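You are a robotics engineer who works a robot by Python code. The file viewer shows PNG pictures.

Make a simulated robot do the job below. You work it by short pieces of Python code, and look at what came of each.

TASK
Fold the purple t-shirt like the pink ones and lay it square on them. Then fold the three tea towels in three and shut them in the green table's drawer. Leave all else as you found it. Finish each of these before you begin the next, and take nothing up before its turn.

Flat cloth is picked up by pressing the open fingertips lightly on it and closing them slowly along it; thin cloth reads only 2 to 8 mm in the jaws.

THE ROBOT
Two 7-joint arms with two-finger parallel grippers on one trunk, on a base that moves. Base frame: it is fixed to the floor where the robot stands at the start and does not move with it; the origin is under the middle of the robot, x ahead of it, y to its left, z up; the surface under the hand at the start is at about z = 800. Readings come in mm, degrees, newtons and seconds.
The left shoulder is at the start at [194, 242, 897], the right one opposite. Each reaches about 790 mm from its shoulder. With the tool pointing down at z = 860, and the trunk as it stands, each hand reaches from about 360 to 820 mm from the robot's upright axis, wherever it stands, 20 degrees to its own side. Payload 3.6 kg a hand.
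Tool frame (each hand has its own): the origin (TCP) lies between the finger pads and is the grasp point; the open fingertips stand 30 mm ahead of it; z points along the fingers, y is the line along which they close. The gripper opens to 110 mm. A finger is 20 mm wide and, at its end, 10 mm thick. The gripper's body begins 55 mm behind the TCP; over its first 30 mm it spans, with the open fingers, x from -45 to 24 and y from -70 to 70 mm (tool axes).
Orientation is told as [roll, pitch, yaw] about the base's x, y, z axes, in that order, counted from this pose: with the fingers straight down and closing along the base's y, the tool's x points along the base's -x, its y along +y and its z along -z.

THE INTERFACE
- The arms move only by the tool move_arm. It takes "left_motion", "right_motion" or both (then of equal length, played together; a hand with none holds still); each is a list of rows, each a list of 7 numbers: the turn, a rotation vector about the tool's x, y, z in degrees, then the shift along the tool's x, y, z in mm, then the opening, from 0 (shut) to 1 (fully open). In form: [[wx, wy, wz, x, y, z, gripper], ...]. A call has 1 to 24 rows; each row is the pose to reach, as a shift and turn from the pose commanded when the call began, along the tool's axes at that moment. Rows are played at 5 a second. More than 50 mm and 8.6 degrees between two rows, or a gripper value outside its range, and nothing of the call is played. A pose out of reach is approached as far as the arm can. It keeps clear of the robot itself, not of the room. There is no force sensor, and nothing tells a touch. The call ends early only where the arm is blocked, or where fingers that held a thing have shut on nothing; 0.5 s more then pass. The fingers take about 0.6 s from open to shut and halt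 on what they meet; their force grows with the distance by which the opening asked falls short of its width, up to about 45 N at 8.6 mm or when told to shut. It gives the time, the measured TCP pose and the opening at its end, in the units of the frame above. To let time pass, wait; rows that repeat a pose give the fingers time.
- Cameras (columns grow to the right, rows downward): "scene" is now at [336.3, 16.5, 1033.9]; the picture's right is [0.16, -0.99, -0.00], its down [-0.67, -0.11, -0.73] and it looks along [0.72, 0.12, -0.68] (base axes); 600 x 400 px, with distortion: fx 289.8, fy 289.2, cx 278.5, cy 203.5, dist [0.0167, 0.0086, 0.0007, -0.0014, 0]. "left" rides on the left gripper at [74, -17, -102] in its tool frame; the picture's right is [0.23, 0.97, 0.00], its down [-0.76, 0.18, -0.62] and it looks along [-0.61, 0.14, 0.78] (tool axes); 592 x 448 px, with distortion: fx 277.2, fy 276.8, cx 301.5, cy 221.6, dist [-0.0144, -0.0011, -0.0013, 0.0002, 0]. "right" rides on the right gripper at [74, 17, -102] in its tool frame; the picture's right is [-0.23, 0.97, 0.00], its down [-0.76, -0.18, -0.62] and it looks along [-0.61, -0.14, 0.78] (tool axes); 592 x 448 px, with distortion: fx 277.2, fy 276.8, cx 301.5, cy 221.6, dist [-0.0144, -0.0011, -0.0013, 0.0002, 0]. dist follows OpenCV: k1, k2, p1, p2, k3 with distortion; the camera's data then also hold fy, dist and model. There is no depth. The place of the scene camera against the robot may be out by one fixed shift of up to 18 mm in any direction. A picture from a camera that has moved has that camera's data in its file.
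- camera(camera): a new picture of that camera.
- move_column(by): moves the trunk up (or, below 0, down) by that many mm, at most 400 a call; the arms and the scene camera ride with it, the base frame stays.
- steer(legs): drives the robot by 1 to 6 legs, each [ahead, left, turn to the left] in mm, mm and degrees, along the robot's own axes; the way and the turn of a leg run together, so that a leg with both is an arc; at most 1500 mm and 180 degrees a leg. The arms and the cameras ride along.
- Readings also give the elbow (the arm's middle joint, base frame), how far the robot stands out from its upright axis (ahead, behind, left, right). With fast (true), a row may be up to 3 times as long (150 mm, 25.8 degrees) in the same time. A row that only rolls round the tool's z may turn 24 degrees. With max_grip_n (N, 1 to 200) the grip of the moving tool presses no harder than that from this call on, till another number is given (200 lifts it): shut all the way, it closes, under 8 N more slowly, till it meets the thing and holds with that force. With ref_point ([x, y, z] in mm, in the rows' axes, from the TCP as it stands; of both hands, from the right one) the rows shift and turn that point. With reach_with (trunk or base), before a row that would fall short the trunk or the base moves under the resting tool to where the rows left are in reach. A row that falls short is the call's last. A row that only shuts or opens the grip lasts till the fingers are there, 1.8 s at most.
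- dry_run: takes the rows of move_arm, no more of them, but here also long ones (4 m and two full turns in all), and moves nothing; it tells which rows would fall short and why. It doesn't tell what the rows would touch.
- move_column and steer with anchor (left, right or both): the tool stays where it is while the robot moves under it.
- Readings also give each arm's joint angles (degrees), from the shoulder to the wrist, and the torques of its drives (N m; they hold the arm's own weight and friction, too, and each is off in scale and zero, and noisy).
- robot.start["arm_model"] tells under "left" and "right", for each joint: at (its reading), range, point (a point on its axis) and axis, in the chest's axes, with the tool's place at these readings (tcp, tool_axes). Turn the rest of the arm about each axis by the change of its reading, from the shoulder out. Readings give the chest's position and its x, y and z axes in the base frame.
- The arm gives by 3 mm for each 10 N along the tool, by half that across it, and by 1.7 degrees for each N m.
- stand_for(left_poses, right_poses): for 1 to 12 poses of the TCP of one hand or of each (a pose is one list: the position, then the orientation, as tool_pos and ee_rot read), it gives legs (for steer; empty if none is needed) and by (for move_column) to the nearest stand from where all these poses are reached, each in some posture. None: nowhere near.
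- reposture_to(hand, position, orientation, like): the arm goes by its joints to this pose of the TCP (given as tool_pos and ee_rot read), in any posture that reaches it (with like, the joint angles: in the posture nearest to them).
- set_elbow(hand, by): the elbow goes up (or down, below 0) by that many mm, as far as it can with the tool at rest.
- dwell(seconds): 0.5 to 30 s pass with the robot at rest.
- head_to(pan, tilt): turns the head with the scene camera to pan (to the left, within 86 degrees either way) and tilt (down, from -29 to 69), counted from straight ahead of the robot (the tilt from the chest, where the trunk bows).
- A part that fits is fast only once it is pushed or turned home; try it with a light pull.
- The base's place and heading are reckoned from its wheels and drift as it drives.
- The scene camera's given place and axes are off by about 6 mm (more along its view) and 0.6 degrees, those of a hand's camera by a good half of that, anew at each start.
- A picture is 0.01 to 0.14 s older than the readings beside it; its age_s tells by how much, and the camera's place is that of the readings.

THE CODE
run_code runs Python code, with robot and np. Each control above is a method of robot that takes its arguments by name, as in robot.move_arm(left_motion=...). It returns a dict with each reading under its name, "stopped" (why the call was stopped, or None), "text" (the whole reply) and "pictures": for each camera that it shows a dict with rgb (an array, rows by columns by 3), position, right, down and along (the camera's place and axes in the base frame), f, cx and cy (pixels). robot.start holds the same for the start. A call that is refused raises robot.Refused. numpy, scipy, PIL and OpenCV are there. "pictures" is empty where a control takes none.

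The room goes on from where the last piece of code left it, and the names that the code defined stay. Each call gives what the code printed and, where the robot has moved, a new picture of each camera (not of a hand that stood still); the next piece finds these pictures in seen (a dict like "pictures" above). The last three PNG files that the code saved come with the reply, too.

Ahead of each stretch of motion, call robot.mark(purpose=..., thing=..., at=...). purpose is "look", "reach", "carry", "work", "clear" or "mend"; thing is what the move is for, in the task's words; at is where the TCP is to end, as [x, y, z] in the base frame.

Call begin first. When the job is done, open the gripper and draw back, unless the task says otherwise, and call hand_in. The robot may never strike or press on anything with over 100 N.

Request:
begin()

```text
The code runs in /workdir/runs/start0.
t: 0.0
left_tool_pos: [360.0, 208.4, 1018.0]
left_ee_rot: [-0.1, 0.5, 0.5]
left_grip_width: 110.0
left_joint angles: [162.4, 48.4, -67.3, 119.1, -98.7, 156.2, -154.9]
left_joint torques: [6.83, -2.55, 3.42, -4.56, 0.06, -0.04, 0.07]
left_elbow: [352.0, 457.0, 1060.0]
right_tool_pos: [427.4, -141.3, 948.8]
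right_ee_rot: [0.3, 0.1, -0.1]
right_grip_width: 110.0
right_joint angles: [149.9, 38.2, -72.1, 120.0, -99.6, 135.4, -138.5]
right_joint torques: [10.69, -1.37, 4.77, -2.06, 0.15, -0.05, 0.04]
right_elbow: [415.0, -412.9, 1037.8]
trunk travel left (down, up): [-20.0, 743.0]
robot x, y, heading: [2.1, -2.0, 0.0]
stands out: [500.0, 270.0, 530.0, 480.0]
chest position: [176.8, -0.1, 906.2]
chest axes: [[0.8718, 0.0, -0.4899], [0.0, 1.0, 0.0], [0.4899, 0.0, 0.8718]]
head pan, tilt: [9.4, 42.7]
at 0 s; pictures: scene, right, left
```

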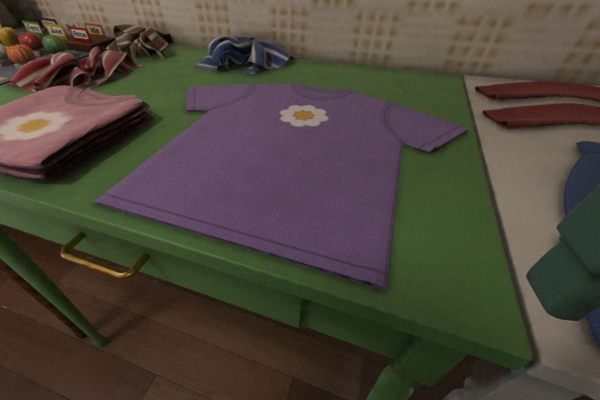

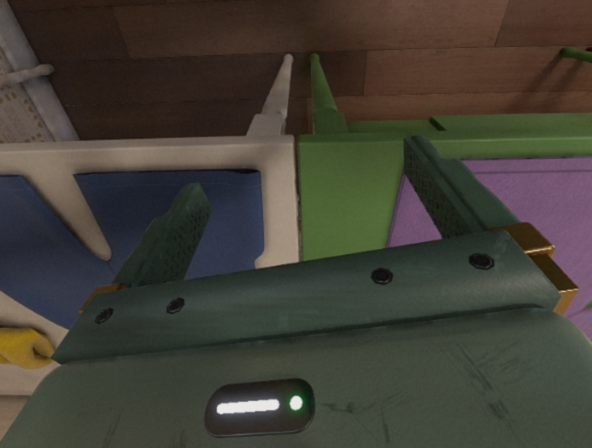

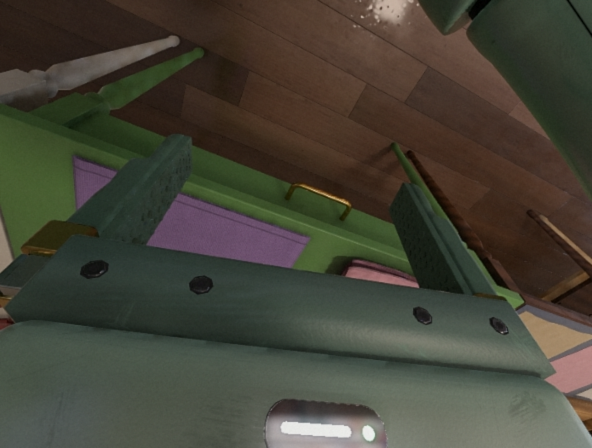

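```python
import numpy as np, cv2, json
from PIL import Image
s=robot.start
for k,v in s.items():
    if k not in('pictures','text'): print(k, v)
for c,p in s['pictures'].items():
    print(c,{k:v for k,v in p.items() if k!='rgb'})
def save(p,name,sc=2):
    im=Image.fromarray(np.asarray(p['rgb']).astype(np.uint8)); im=im.resize((im.width*sc,im.height*sc),Image.LANCZOS); im.save(name)
save(s['pictures']['scene'],'a.png',3)
```

```text
stopped None
t 0.0
left_tool_pos [360.0, 208.4, 1018.0]
left_ee_rot [-0.1, 0.5, 0.5]
left_grip_width 110.0
left_joint angles [162.4, 48.4, -67.3, 119.1, -98.7, 156.2, -154.9]
left_joint torques [6.83, -2.55, 3.42, -4.56, 0.06, -0.04, 0.07]
left_elbow [352.0, 457.0, 1060.0]
right_tool_pos [427.4, -141.3, 948.8]
right_ee_rot [0.3, 0.1, -0.1]
right_grip_width 110.0
right_joint angles [149.9, 38.2, -72.1, 120.0, -99.6, 135.4, -138.5]
right_joint torques [10.69, -1.37, 4.77, -2.06, 0.15, -0.05, 0.04]
right_elbow [415.0, -412.9, 1037.8]
trunk travel left (down, up) [-20.0, 743.0]
robot x, y, heading [2.1, -2.0, 0.0]
stands out [500.0, 270.0, 530.0, 480.0]
chest position [176.8, -0.1, 906.2]
chest axes [[0.8718, 0.0, -0.4899], [0.0, 1.0, 0.0], [0.4899, 0.0, 0.8718]]
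head pan, tilt [9.4, 42.7]
arm_model {'left': {'at': [162.36, 48.44, -67.34, 119.06, -98.7, 156.16, -154.86], 'range': [[-66.0, 170.0], [-23.0, 147.0], [-147.0, 147.0], [2.0, 144.0], [-164.0, 164.0], [-164.0, 164.0], [-172.0, 172.0]], 'point': [[19.2, 173.7, 0.0], [19.2, 241.7, 0.0], [38.0, 311.7, 59.2], [77.2, 457.3, 219.9], [58.3, 384.8, 281.1], [12.1, 208.9, 353.5], [38.6, 208.7, 305.4]], 'axis': [[0.0, -1.0, 0.0], [-0.9532, 0.0, 0.3024], [-0.2006, -0.7482, -0.6324], [0.9668, -0.2556, -0.0043], [0.2359, 0.8986, -0.3699], [0.0756, 0.7882, 0.6108], [-0.4831, 0.0024, 0.8756]], 'slides': [False, False, False, False, False, False, False], 'tcp': [103.9, 208.4, 187.2], 'tool_axes': [[-0.8755, -0.0084, -0.4831], [-0.0062, 1.0, -0.0062], [0.4831, -0.0024, -0.8756]]}, 'right': {'at': [149.87, 38.23, -72.09, 120.04, -99.61, 135.44, -138.48], 'range': [[-66.0, 170.0], [-23.0, 147.0], [-147.0, 147.0], [2.0, 144.0], [-164.0, 164.0], [-164.0, 164.0], [-172.0, 172.0]], 'point': [[19.2, -173.7, 0.0], [19.2, -241.7, 0.0], [56.0, -299.7, 63.6], [142.9, -413.0, 231.4], [137.4, -329.6, 279.9], [103.7, -142.2, 325.8], [130.6, -141.9, 277.8]], 'axis': [[0.0, -1.0, 0.0], [0.8653, 0.0, -0.5012], [0.3937, -0.6189, 0.6797], [-0.9188, -0.2415, 0.3123], [-0.1719, 0.9568, 0.2344], [-0.2566, 0.6515, -0.7139], [0.4891, 0.0045, -0.8722]], 'slides': [False, False, False, False, False, False, False], 'tcp': [196.7, -141.3, 160.0], 'tool_axes': [[-0.8723, 0.0017, -0.4891], [-0.0008, 1.0, 0.0048], [0.4891, 0.0045, -0.8722]]}}
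scene {'position': array([ 336.3,   16.5, 1033.9]), 'right': array([ 1.637e-01, -9.865e-01, -1.000e-04]), 'down': array([-0.669, -0.111, -0.735]), 'along': array([ 0.725 ,  0.1204, -0.6781]), 'f': 289.8, 'cx': 278.5, 'cy': 203.5, 'fy': 289.2, 'dist': array([ 0.0167,  0.0086,  0.0007, -0.0014,  0.    ]), 'model': 'radial', 'age_s': 0.063}
right {'position': array([ 354.2, -124.7, 1050.7]), 'right': array([0.2282, 0.9736, 0.0037]), 'down': array([ 0.7622, -0.1811,  0.6215]), 'along': array([ 0.6057, -0.139 , -0.7834]), 'f': 277.2, 'cx': 301.5, 'cy': 221.6, 'fy': 276.8, 'dist': array([-0.0144, -0.0011, -0.0013,  0.0002,  0.    ]), 'model': 'radial', 'age_s': 0.083}
left {'position': array([ 287.3,  191.2, 1119.8]), 'right': array([-2.362e-01,  9.717e-01, -8.000e-04]), 'down': array([0.7648, 0.1865, 0.6167]), 'along': array([ 0.5994,  0.1451, -0.7872]), 'f': 277.2, 'cx': 301.5, 'cy': 221.6, 'fy': 276.8, 'dist': array([-0.0144, -0.0011, -0.0013,  0.0002,  0.    ]), 'model': 'radial', 'age_s': 0.073}
at 0 s; pictures: a.png
```

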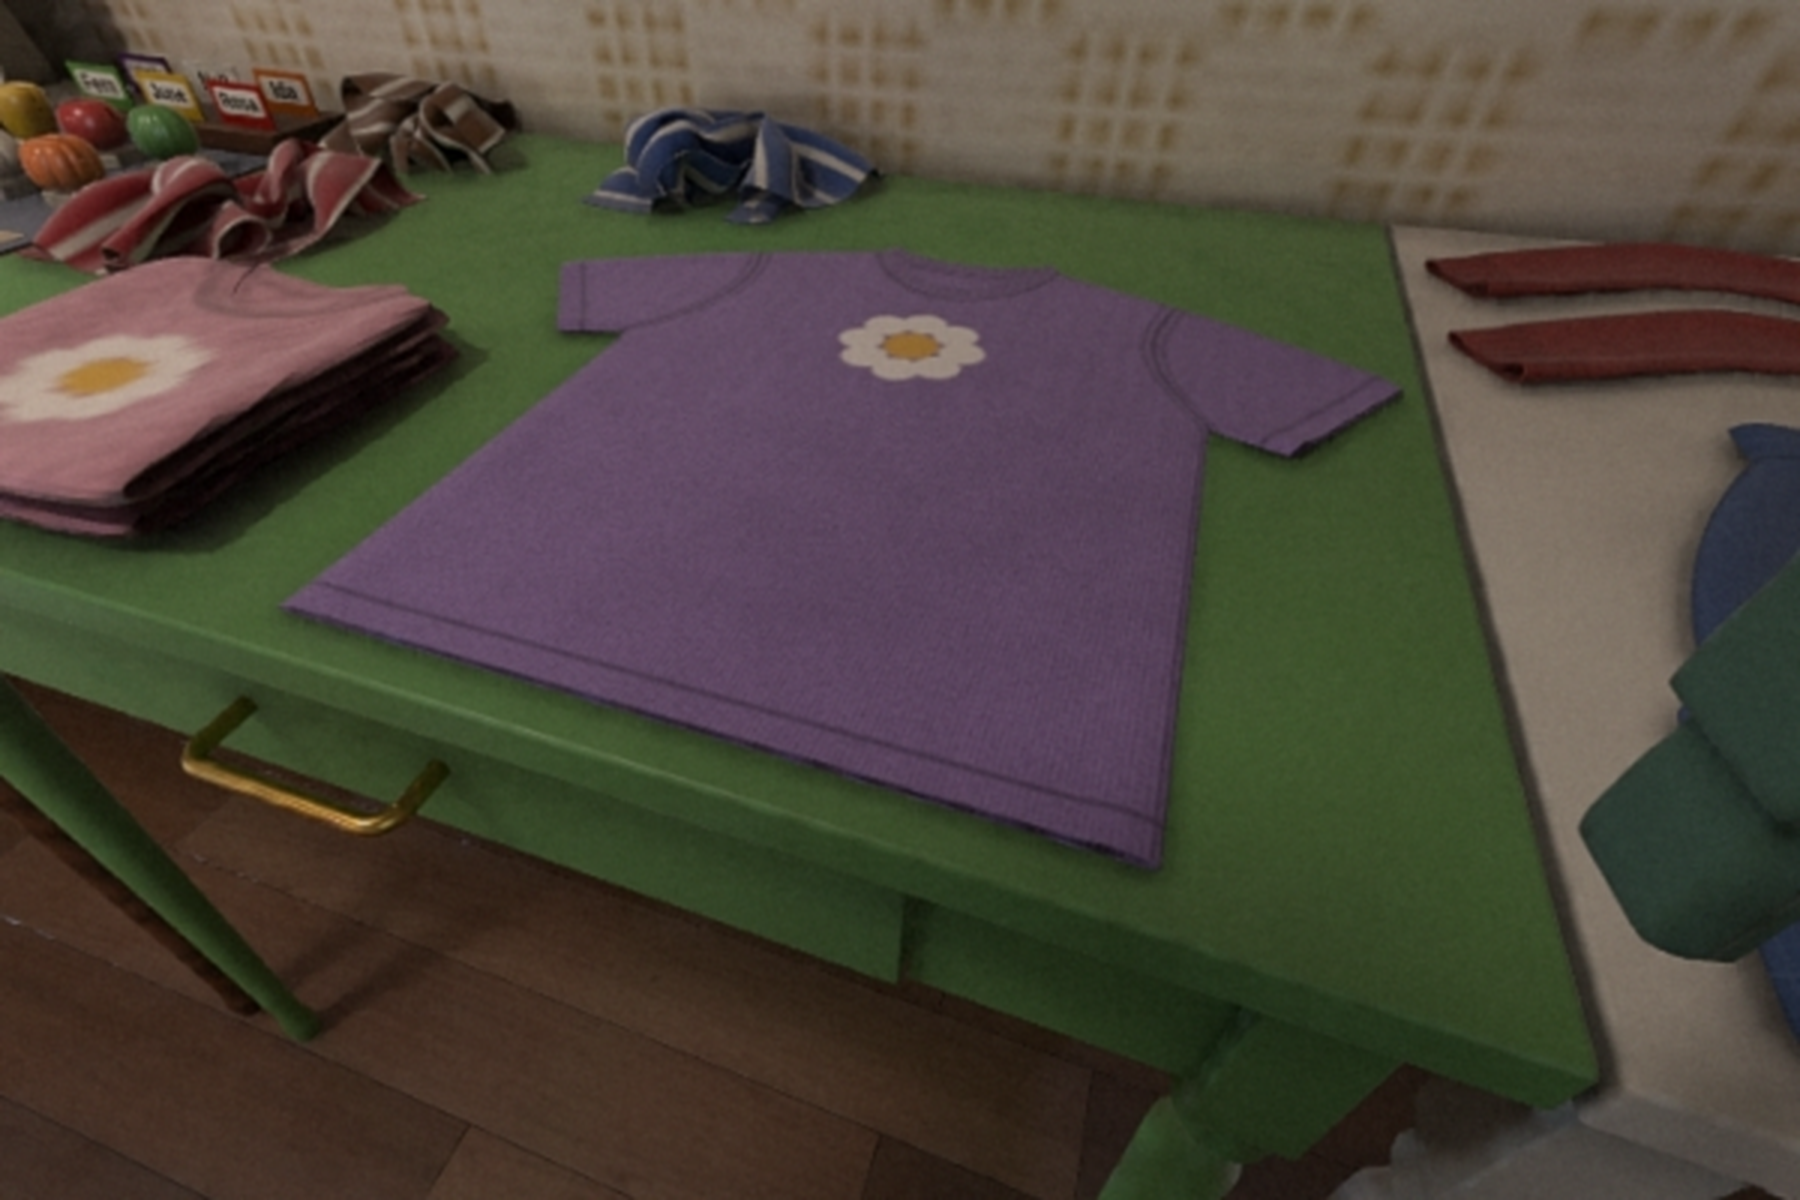

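```python
from scipy.spatial.transform import Rotation as Rot
def Kof(p): return np.array([[p['f'],0,p['cx']],[0,p.get('fy',p['f']),p['cy']],[0,0,1.]])
def Rof(p): 
    M=np.array([p['right'],p['down'],p['along']],float); u,_,vt=np.linalg.svd(M); return u@vt
def ray(p,uv):
    n=cv2.undistortPoints(np.array(uv,float).reshape(-1,1,2),Kof(p),np.array(p['dist'],float)).reshape(-1,2)
    d=np.c_[n,np.ones(len(n))]@Rof(p)
    return d
def onz(p,uv,z=800):
    d=ray(p,uv); o=np.array(p['position'],float)
    t=(z-o[2])/d[:,2]
    r=o+d*t[:,None]
    return r[0] if np.ndim(uv)==1 else r
def proj(p,X):
    X=np.array(X,float).reshape(-1,3)
    c=(X-np.array(p['position'],float))@Rof(p).T
    z=np.maximum(c[:,2],1e-3)
    x=c[:,0]/z;y=c[:,1]/z
    k1,k2,p1,p2,k3=p['dist']; r2=np.minimum(x*x+y*y,9)
    f=1+k1*r2+k2*r2*r2+k3*r2**3
    xd=x*f+2*p1*x*y+p2*(r2+2*x*x); yd=y*f+p1*(r2+2*y*y)+2*p2*x*y
    uv=np.c_[p['f']*xd+p['cx'],p.get('fy',p['f'])*yd+p['cy']]
    uv[(c[:,2]<=1)|(x*x+y*y>4)]=-1000
    return uv
def top(p,name,x0=350,x1=1100,y0=-250,y1=850,z=800,sc=1.4,gain=1.5,grid=50,pts=None):
    # picture: up = +x, left=+y
    H=int((x1-x0)*sc);W=int((y1-y0)*sc)
    xs=x1-np.arange(H)/sc; ys=y1-np.arange(W)/sc
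    X,Y=np.meshgrid(xs,ys,indexing='ij')
    uv=proj(p,np.c_[X.ravel(),Y.ravel(),np.full(X.size,z)]).astype(np.float32)
    im=cv2.remap(np.asarray(p['rgb']).astype(np.uint8),uv[:,0].reshape(H,W),uv[:,1].reshape(H,W),cv2.INTER_CUBIC)
    im=np.clip(im.astype(float)*gain,0,255).astype(np.uint8)
    if grid:
        ov=im.copy()
        for x in range(int(np.ceil(x0/grid)*grid),int(x1)+1,grid):
            r=int(round((x1-x)*sc)); cv2.line(ov,(0,r),(W,r),(255,255,255),1)
        for y in range(int(np.ceil(y0/grid)*grid),int(y1)+1,grid):
            c=int(round((y1-y)*sc)); cv2.line(ov,(c,0),(c,H),(255,255,255),1)
        im=cv2.addWeighted(ov,0.25,im,0.75,0)
        for x in range(int(np.ceil(x0/grid)*grid),int(x1)+1,grid):
            r=int(round((x1-x)*sc)); cv2.putText(im,str(x),(2,r-2),0,0.45,(255,255,0),1)
        for y in range(int(np.ceil(y0/grid)*grid),int(y1)+1,grid):
            c=int(round((y1-y)*sc)); cv2.putText(im,str(y),(c+2,12),0,0.45,(255,255,0),1)
    if pts is not None:
        for q in pts: cv2.circle(im,(int(round((y1-q[1])*sc)),int(round((x1-q[0])*sc))),4,(0,255,255),1)
    Image.fromarray(im).save(name)
    return im
def save(p,name,sc=2,gain=1.4,box=None):
    a=np.clip(np.asarray(p['rgb']).astype(float)*gain,0,255).astype(np.uint8)
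    if box: a=a[box[1]:box[3],box[0]:box[2]]
    im=Image.fromarray(a); im=im.resize((int(im.width*sc),int(im.height*sc)),Image.BICUBIC); im.save(name)
np.set_printoptions(precision=1,suppress=True)
S0=s['pictures']
top(S0['scene'],'a.png')
```

```text
at 0 s; pictures: a.png
```

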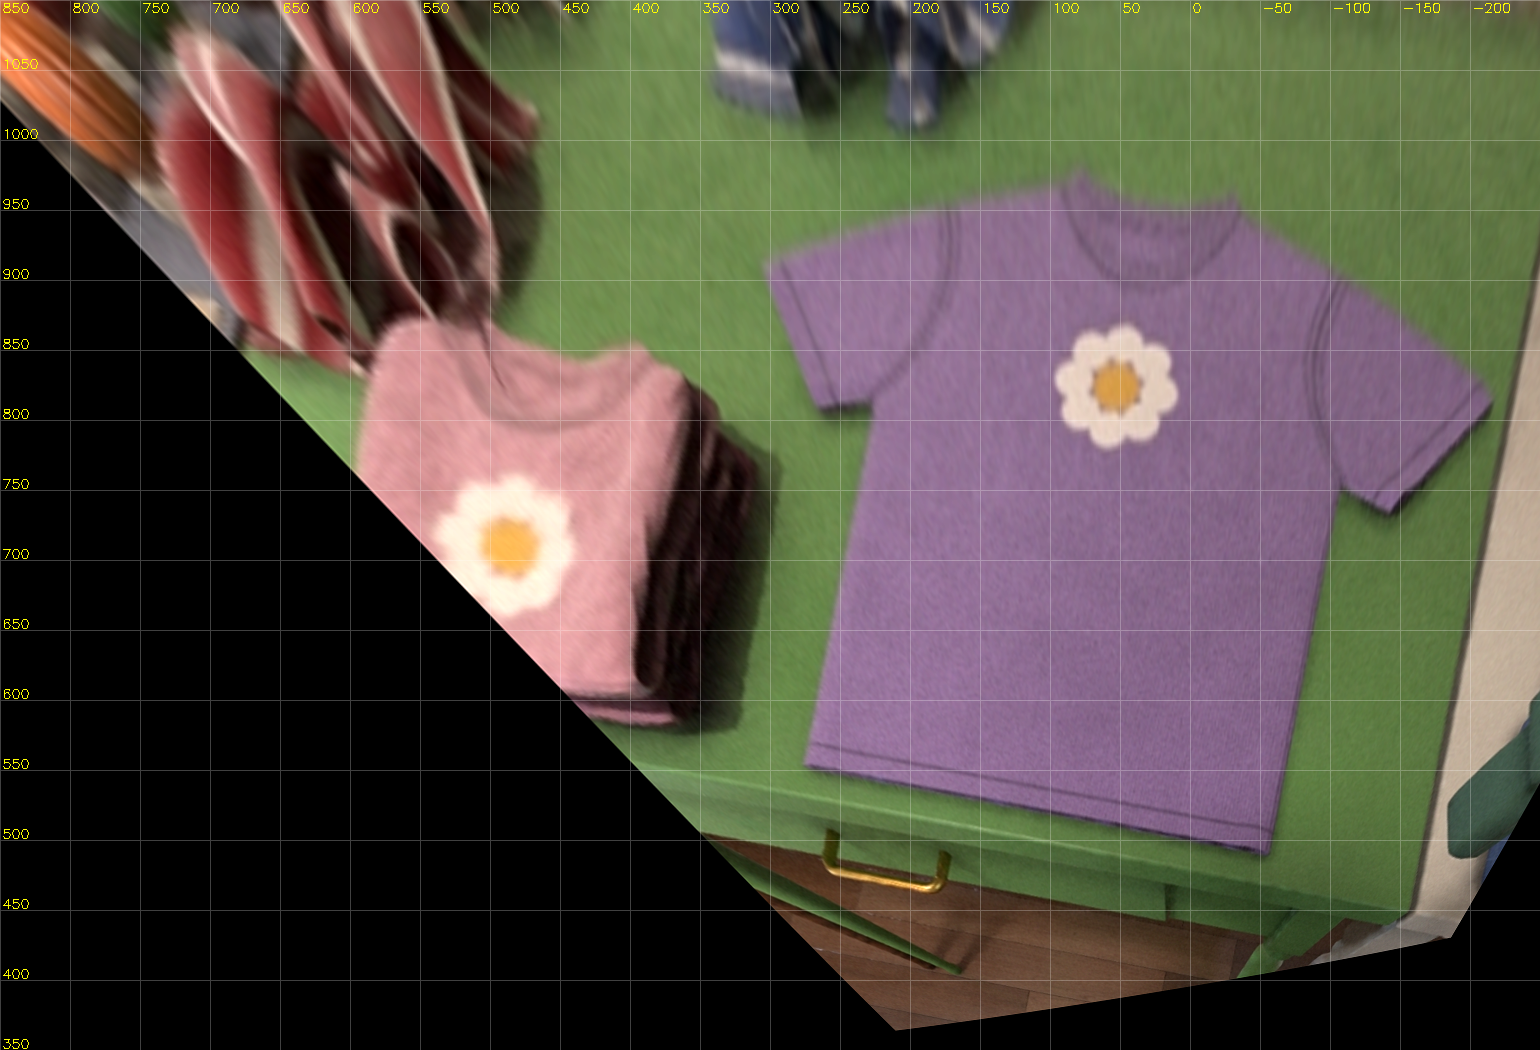

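```python
def show(r):
    print(r['text'])
robot.mark(purpose='look',thing='pink t-shirts and tea towels',at=[360,208,1268])
r=robot.move_column(by=250); show(r)
r=robot.head_to(pan=22,tilt=50); show(r)
```

```text
t: 3.7
left_tool_pos: [360.3, 208.2, 1267.2]
left_ee_rot: [0.0, 0.4, 0.4]
left_grip_width: 110.0
left_joint angles: [151.5, 44.9, -94.8, 104.6, -100.8, 142.5, -168.9]
left_joint torques: [9.43, -3.19, 5.17, -4.39, 0.11, 0.03, 0.02]
left_elbow: [235.9, 441.1, 1340.0]
right_tool_pos: [428.2, -141.0, 1197.8]
right_ee_rot: [0.2, 0.0, 0.0]
right_grip_width: 110.0
right_joint angles: [138.0, 34.2, -94.5, 100.6, -99.9, 125.1, -155.5]
right_joint torques: [13.87, -1.86, 5.78, -1.97, 0.2, 0.06, -0.01]
right_elbow: [301.0, -393.0, 1319.0]
trunk travel left (down, up): [-270.0, 493.0]
robot x, y, heading: [2.2, -2.0, 0.0]
stands out: [480.0, 270.0, 510.0, 460.0]
chest position: [64.3, -0.2, 1156.0]
chest axes: [[0.9842, 0.0, -0.177], [0.0, 1.0, 0.0], [0.177, 0.0, 0.9842]]
head pan, tilt: [9.4, 42.7]
t: 4.8
left_tool_pos: [359.5, 208.3, 1267.9]
left_ee_rot: [0.0, 0.3, 0.4]
left_grip_width: 110.0
left_joint angles: [151.6, 44.9, -94.7, 104.6, -100.8, 142.5, -168.9]
left_joint torques: [9.08, -2.78, 5.02, -4.07, 0.09, -0.02, 0.08]
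left_elbow: [235.9, 441.1, 1340.0]
right_tool_pos: [427.5, -140.9, 1198.6]
right_ee_rot: [0.2, -0.1, 0.0]
right_grip_width: 110.0
right_joint angles: [138.0, 34.2, -94.4, 100.6, -99.9, 125.1, -155.5]
right_joint torques: [13.5, -1.68, 5.92, -1.96, 0.12, -0.05, 0.05]
right_elbow: [300.9, -393.0, 1320.0]
trunk travel left (down, up): [-270.0, 493.0]
robot x, y, heading: [2.1, -2.0, 0.0]
stands out: [480.0, 270.0, 510.0, 460.0]
chest position: [63.9, -0.2, 1156.1]
chest axes: [[0.9843, 0.0, -0.1766], [0.0, 1.0, 0.0], [0.1766, 0.0, 0.9843]]
head pan, tilt: [21.9, 49.9]
at 5 s; pictures: scene, right, left
```

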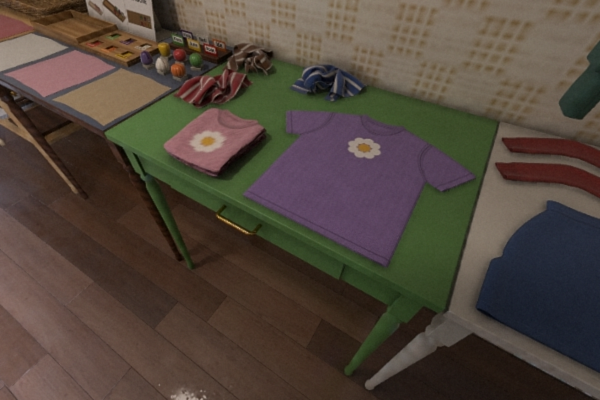

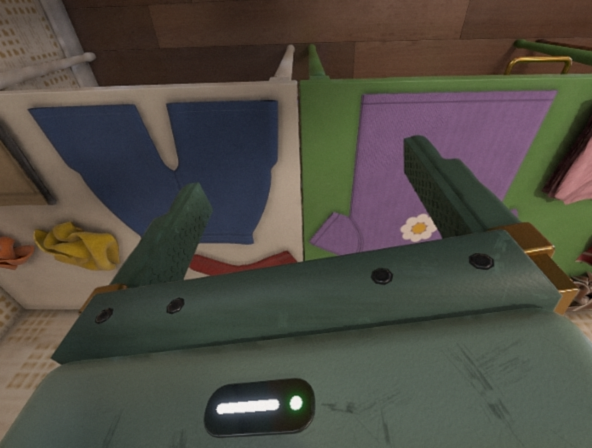

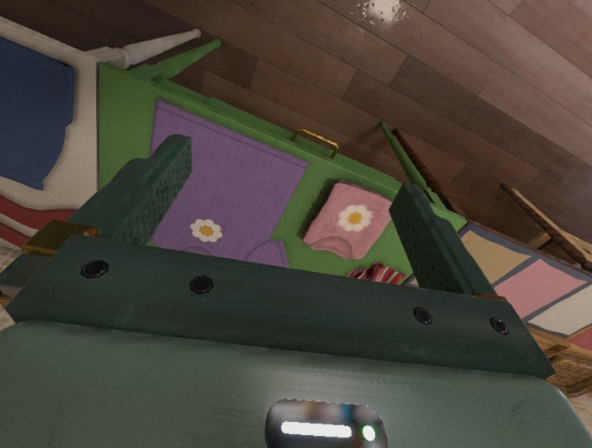

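```python
S1={k:dict(v) for k,v in seen.items()}
print(S1['scene']['position'])
top(S1['scene'],'a.png',x0=350,x1=1300,y0=-300,y1=900,sc=1.2)
top(S1['left'],'b.png',x0=350,x1=1300,y0=-300,y1=900,sc=1.2,gain=1.2)
save(S1['scene'],'c.png',5,box=(90,20,400,260))
```

```text
[ 178.1   34.6 1286.8]
at 5 s; pictures: a.png, b.png, c.png
```

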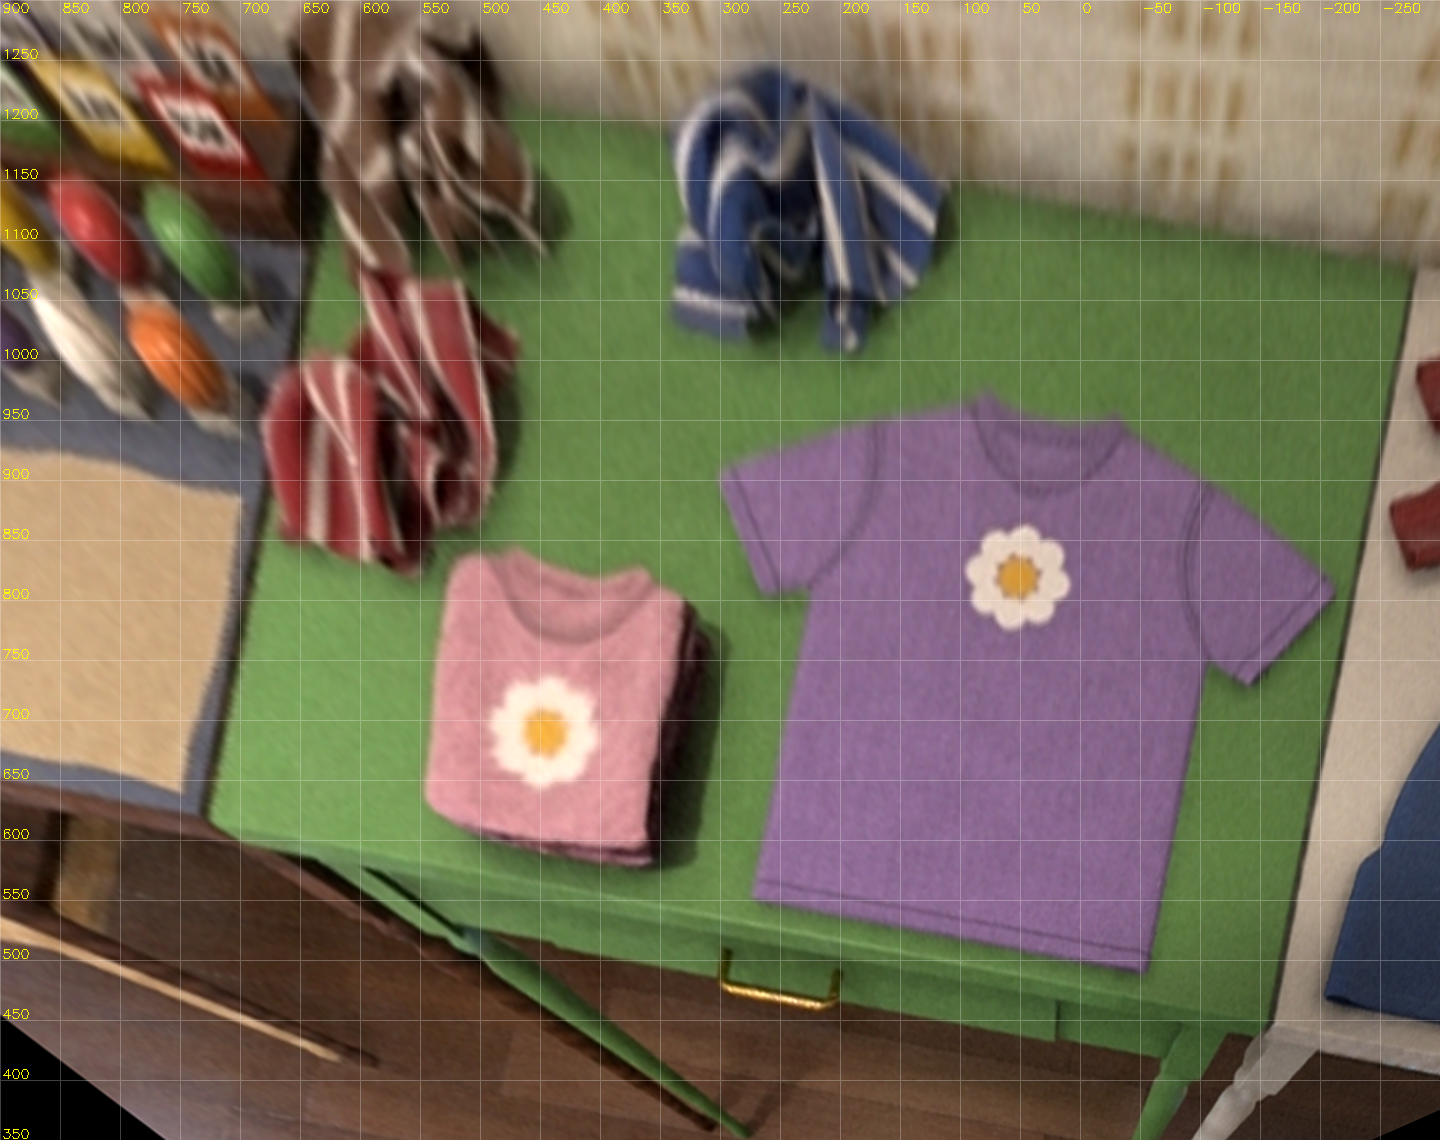

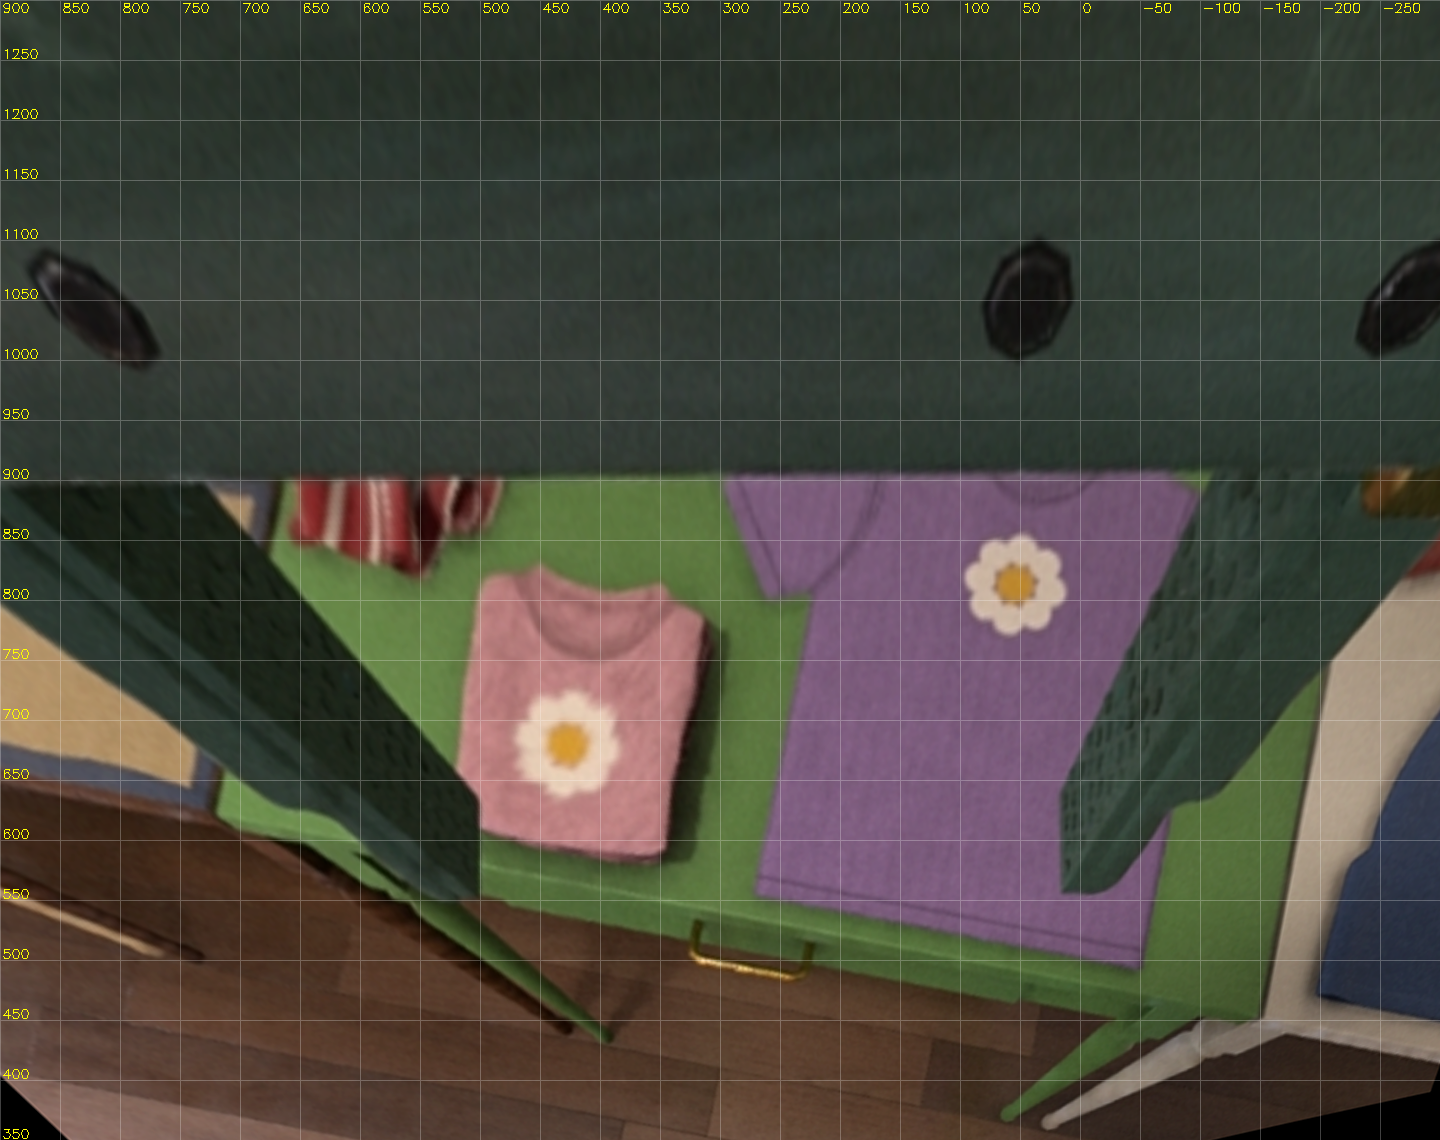

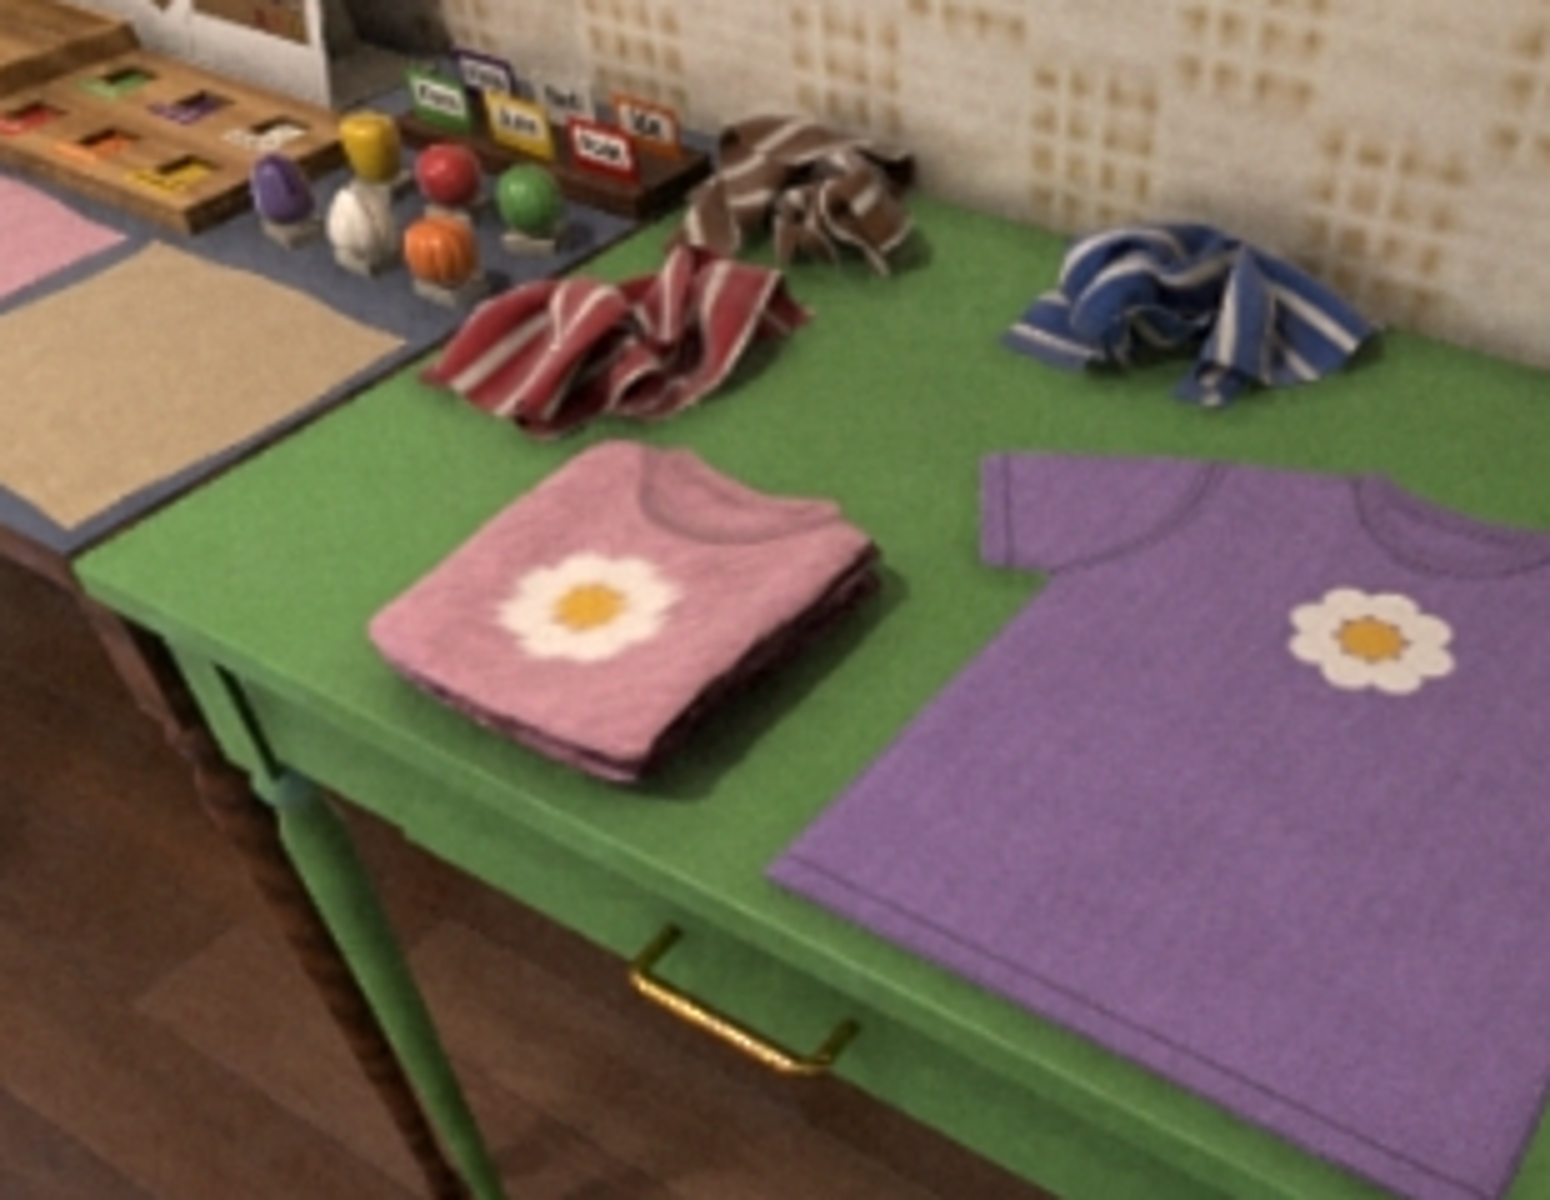

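```python
def tri(obs):
    A=np.zeros((3,3));b=np.zeros(3);L=[]
    for p,uv in obs:
        d=ray(p,uv)[0];d/=np.linalg.norm(d);o=np.array(p['position'],float)
        M=np.eye(3)-np.outer(d,d);A+=M;b+=M@o;L.append((M,o))
    X=np.linalg.solve(A,b)
    return X,[round(float(np.linalg.norm(M@(X-o))),1) for M,o in L]
def blob(p,near,rad=14):
    a=np.asarray(p['rgb']).astype(float)
    yy,xx=np.mgrid[:a.shape[0],:a.shape[1]]
    m=((a[...,0]-a[...,2])>0.45*a[...,0])&(a[...,1]>0.55*a[...,0])&(a[...,0]>a[...,1])&((xx-near[0])**2+(yy-near[1])**2<rad**2)
    return [xx[m].mean(),yy[m].mean()]
o=[(S0['scene'],blob(S0['scene'],(33,125))),(S1['scene'],blob(S1['scene'],(208,141))),(S1['left'],blob(S1['left'],(356,217)))]
print([x[1] for x in o],tri(o))
o=[(S0['scene'],blob(S0['scene'],(303,115))),(S1['scene'],blob(S1['scene'],(364,147))),(S1['left'],blob(S1['left'],(206,230))),(S1['right'],blob(S1['right'],(418,229)))]
print([x[1] for x in o],tri(o))
for p,uv in o: print(onz(p,uv,803))
top(S1['left'],'a.png',x0=520,x1=860,y0=280,y1=580,sc=3,gain=1.2,z=835,grid=20)
save(S0['scene'],'b.png',8,gain=2.5,box=(0,70,180,200))
```

```text
[[np.float64(33.42156862745098), np.float64(124.90686274509804)], [np.float64(207.43373493975903), np.float64(140.86746987951807)], [np.float64(354.3454545454546), np.float64(218.0090909090909)]] (array([652.3, 413.3, 836.7]), [1.0, 1.6, 2.4])
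[[np.float64(303.1214953271028), np.float64(114.76635514018692)], [np.float64(363.68), np.float64(147.4)], [np.float64(206.07142857142858), np.float64(230.33333333333334)], [np.float64(418.5840707964602), np.float64(227.87610619469027)]] (array([819.9,  52.3, 800.1]), [1.7, 0.6, 5.5, 4.7])
[817.7  52.5 803. ]
[815.1  52.1 803. ]
[809.9  55.  803. ]
[823.2  50.7 803. ]
at 5 s; pictures: a.png, b.png
```

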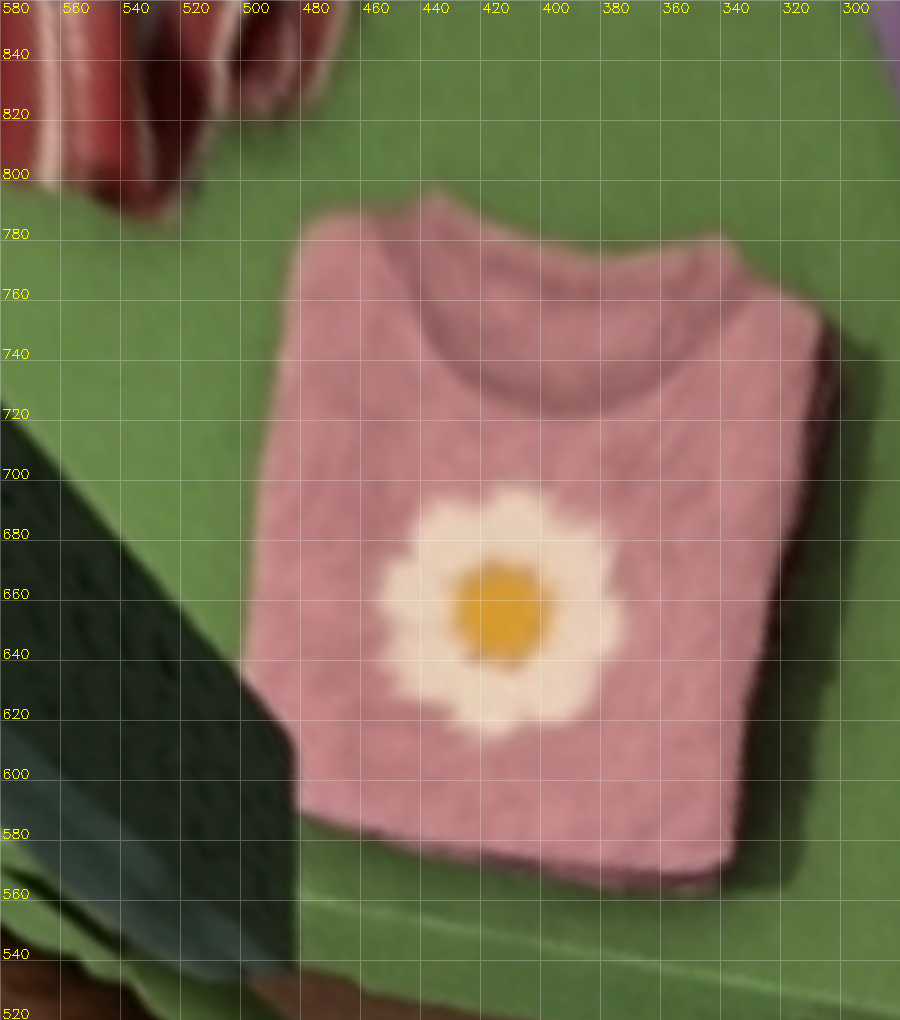

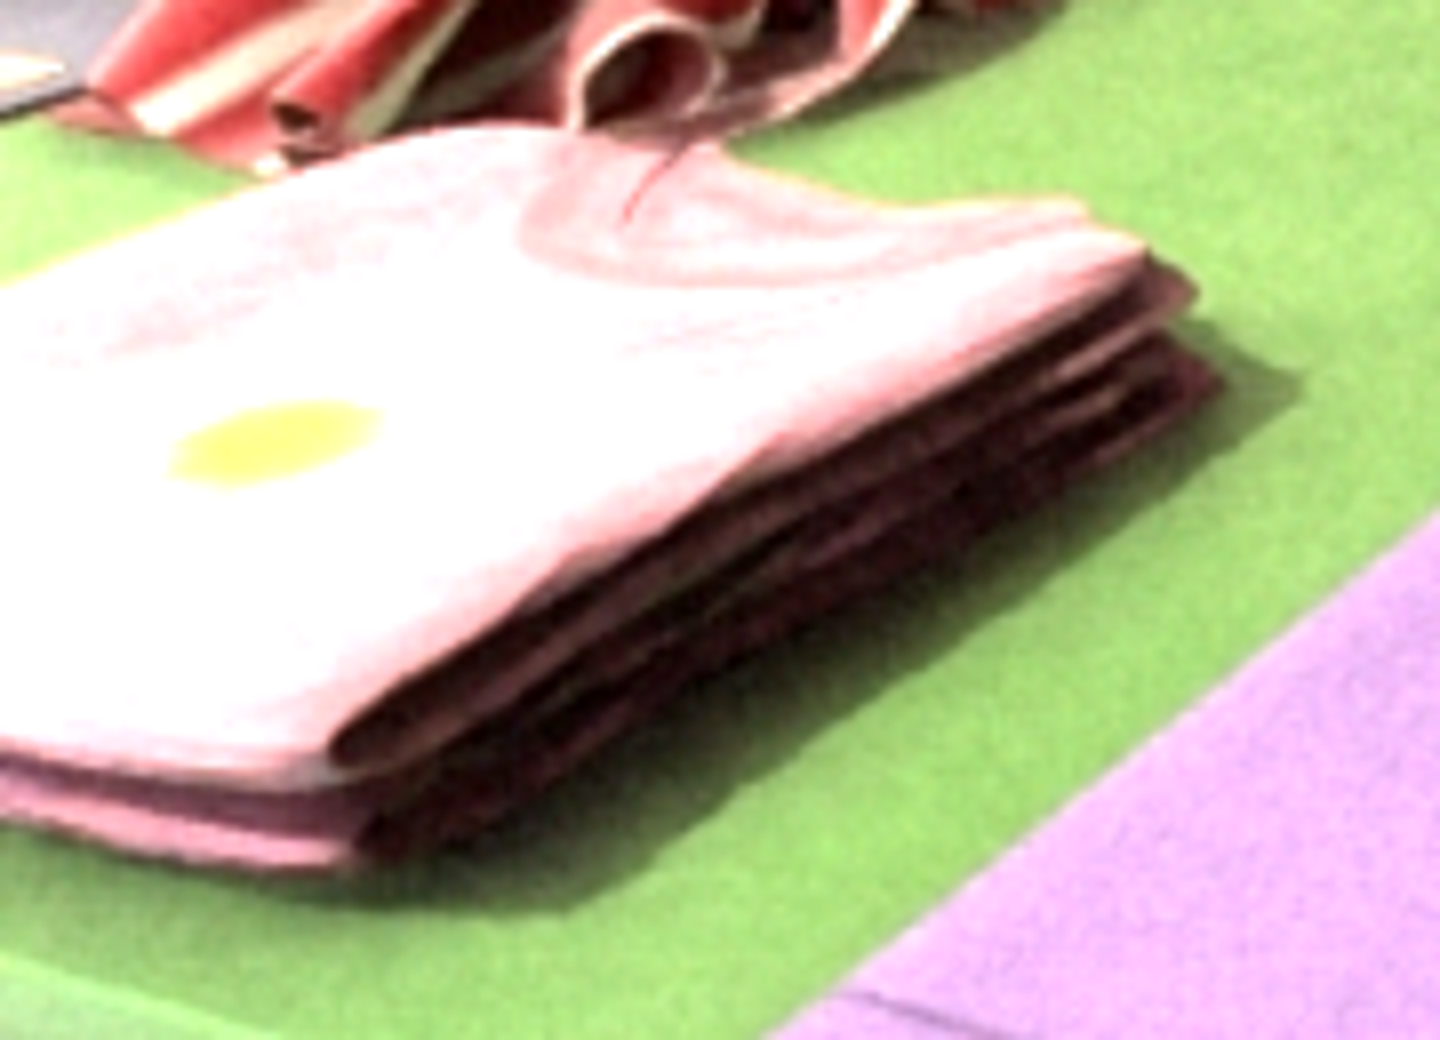

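```python
from scipy.optimize import least_squares
from scipy.spatial.transform import Slerp
TH=-10.9
RT=Rot.from_euler('z',TH,degrees=True).as_matrix()   # T -> base
OFF=np.zeros(3)  # base = RT@(T)+OFF
def t2b(p): return RT@np.array(p,float)+OFF
def b2t(p): return RT.T@(np.array(p,float)-OFF)
def PT(p):
    q=dict(p); q['position']=b2t(p['position'])
    for k in('right','down','along'): q[k]=RT.T@np.array(p[k],float)
    return q
R0=np.diag([-1.,1,-1])
def rpy2R(r): return Rot.from_euler('xyz',r,degrees=True).as_matrix()@R0
def R2rpy(R): return Rot.from_matrix(R@R0.T).as_euler('xyz',degrees=True)
AM=s['arm_model']
def fk(h,q):
    m=AM[h];R=np.eye(3);t=np.zeros(3);P=[]
    for i in range(7):
        a=np.array(m['axis'][i]);a=a/np.linalg.norm(a);p=np.array(m['point'][i])
        P.append(R@p+t)
        Ri=Rot.from_rotvec(a*np.radians(q[i]-m['at'][i])).as_matrix()
        t=R@(p-Ri@p)+t;R=R@Ri
    return R@np.array(m['tcp'])+t,R@np.array(m['tool_axes']).T,np.array(P)
for h in('left','right'):
    p,R,P=fk(h,r[h+'_joint angles']);C=np.array(r['chest axes']).T;c=np.array(r['chest position'])
    print(h,C@p+c,R2rpy(C@R),r[h+'_tool_pos']);print((C@P.T).T+c)
    print(np.linalg.norm(np.diff(np.r_[P,[p]],axis=0),axis=1))
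top(PT(S1['scene']),'a.png',x0=400,x1=1200,y0=-150,y1=900,sc=1.4,z=801)
```

```text
left [ 358.6  207.8 1268.4] [-0.   0.2  0.4] [359.5, 208.3, 1267.9]
[[  82.8  173.5 1152.7]
 [  82.8  241.5 1152.7]
 [ 124.1  307.5 1204.6]
 [ 235.1  441.1 1340.2]
 [ 285.9  376.4 1391.1]
 [ 359.2  207.8 1458.4]
 [ 359.   207.8 1403.4]]
[ 68.   93.6 220.4  96.7 195.7  54.9 135. ]
right [ 426.7 -141.1 1198.8] [ 0.2 -0.2 -0. ] [427.5, -140.9, 1198.6]
[[  82.8 -173.9 1152.7]
 [  82.8 -241.9 1152.7]
 [ 143.9 -294.6 1200.2]
 [ 300.8 -393.3 1319.4]
 [ 355.4 -320.8 1352.6]
 [ 426.1 -141.8 1388.9]
 [ 426.3 -141.6 1333.9]]
[ 68.   93.6 220.3  96.6 195.9  55.  135.1]
at 5 s; pictures: a.png
```

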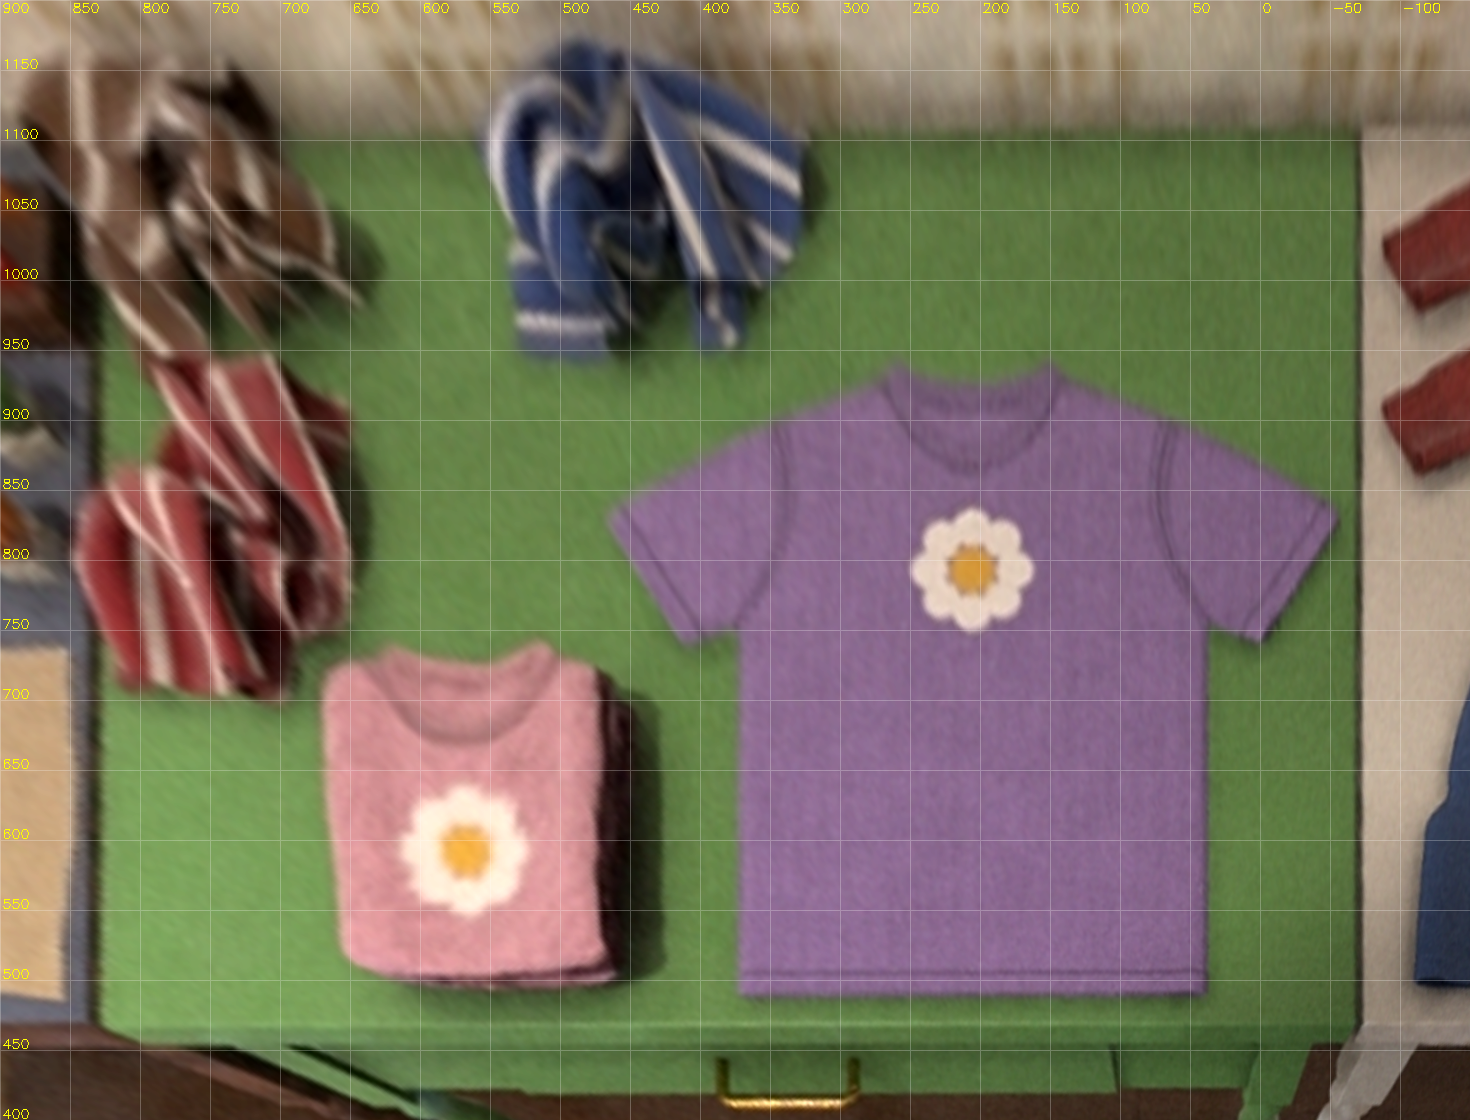

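```python
print(b2t(onz(S1['scene'],(188,396),0)),b2t(onz(S1['left'],(383,10),0)),b2t(onz(S0['left'],(392,10),0)))
X,e=tri([(S1['scene'],(188,397)),(S1['left'],(383,11)),(S0['left'],(392,10))]);print(b2t(X),e)
save(S0['left'],'a.png',6,gain=1.3,box=(320,0,460,70))
top(PT(S1['left']),'b.png',x0=0,x1=800,y0=-200,y1=1000,z=0,sc=1,gain=1.3)
for n,uv in dict(rl=(348,373),wl=(369,387),ll=(190,267),dl=(179,258)).items(): print(n,b2t(onz(S1['scene'],uv,0)))
```

```text
[115.3 430.1   0. ] [126.3 542.    0. ] [133.4 510.7   0. ]
[   37.5   778.7 -1152.3] [37.4, 20.0, 21.2]
rl [502.3 -37.1   0. ]
wl [ 503.3 -121.6    0. ]
ll [501.8 796.8   0. ]
dl [508.6 878.    0. ]
at 5 s; pictures: a.png, b.png
```

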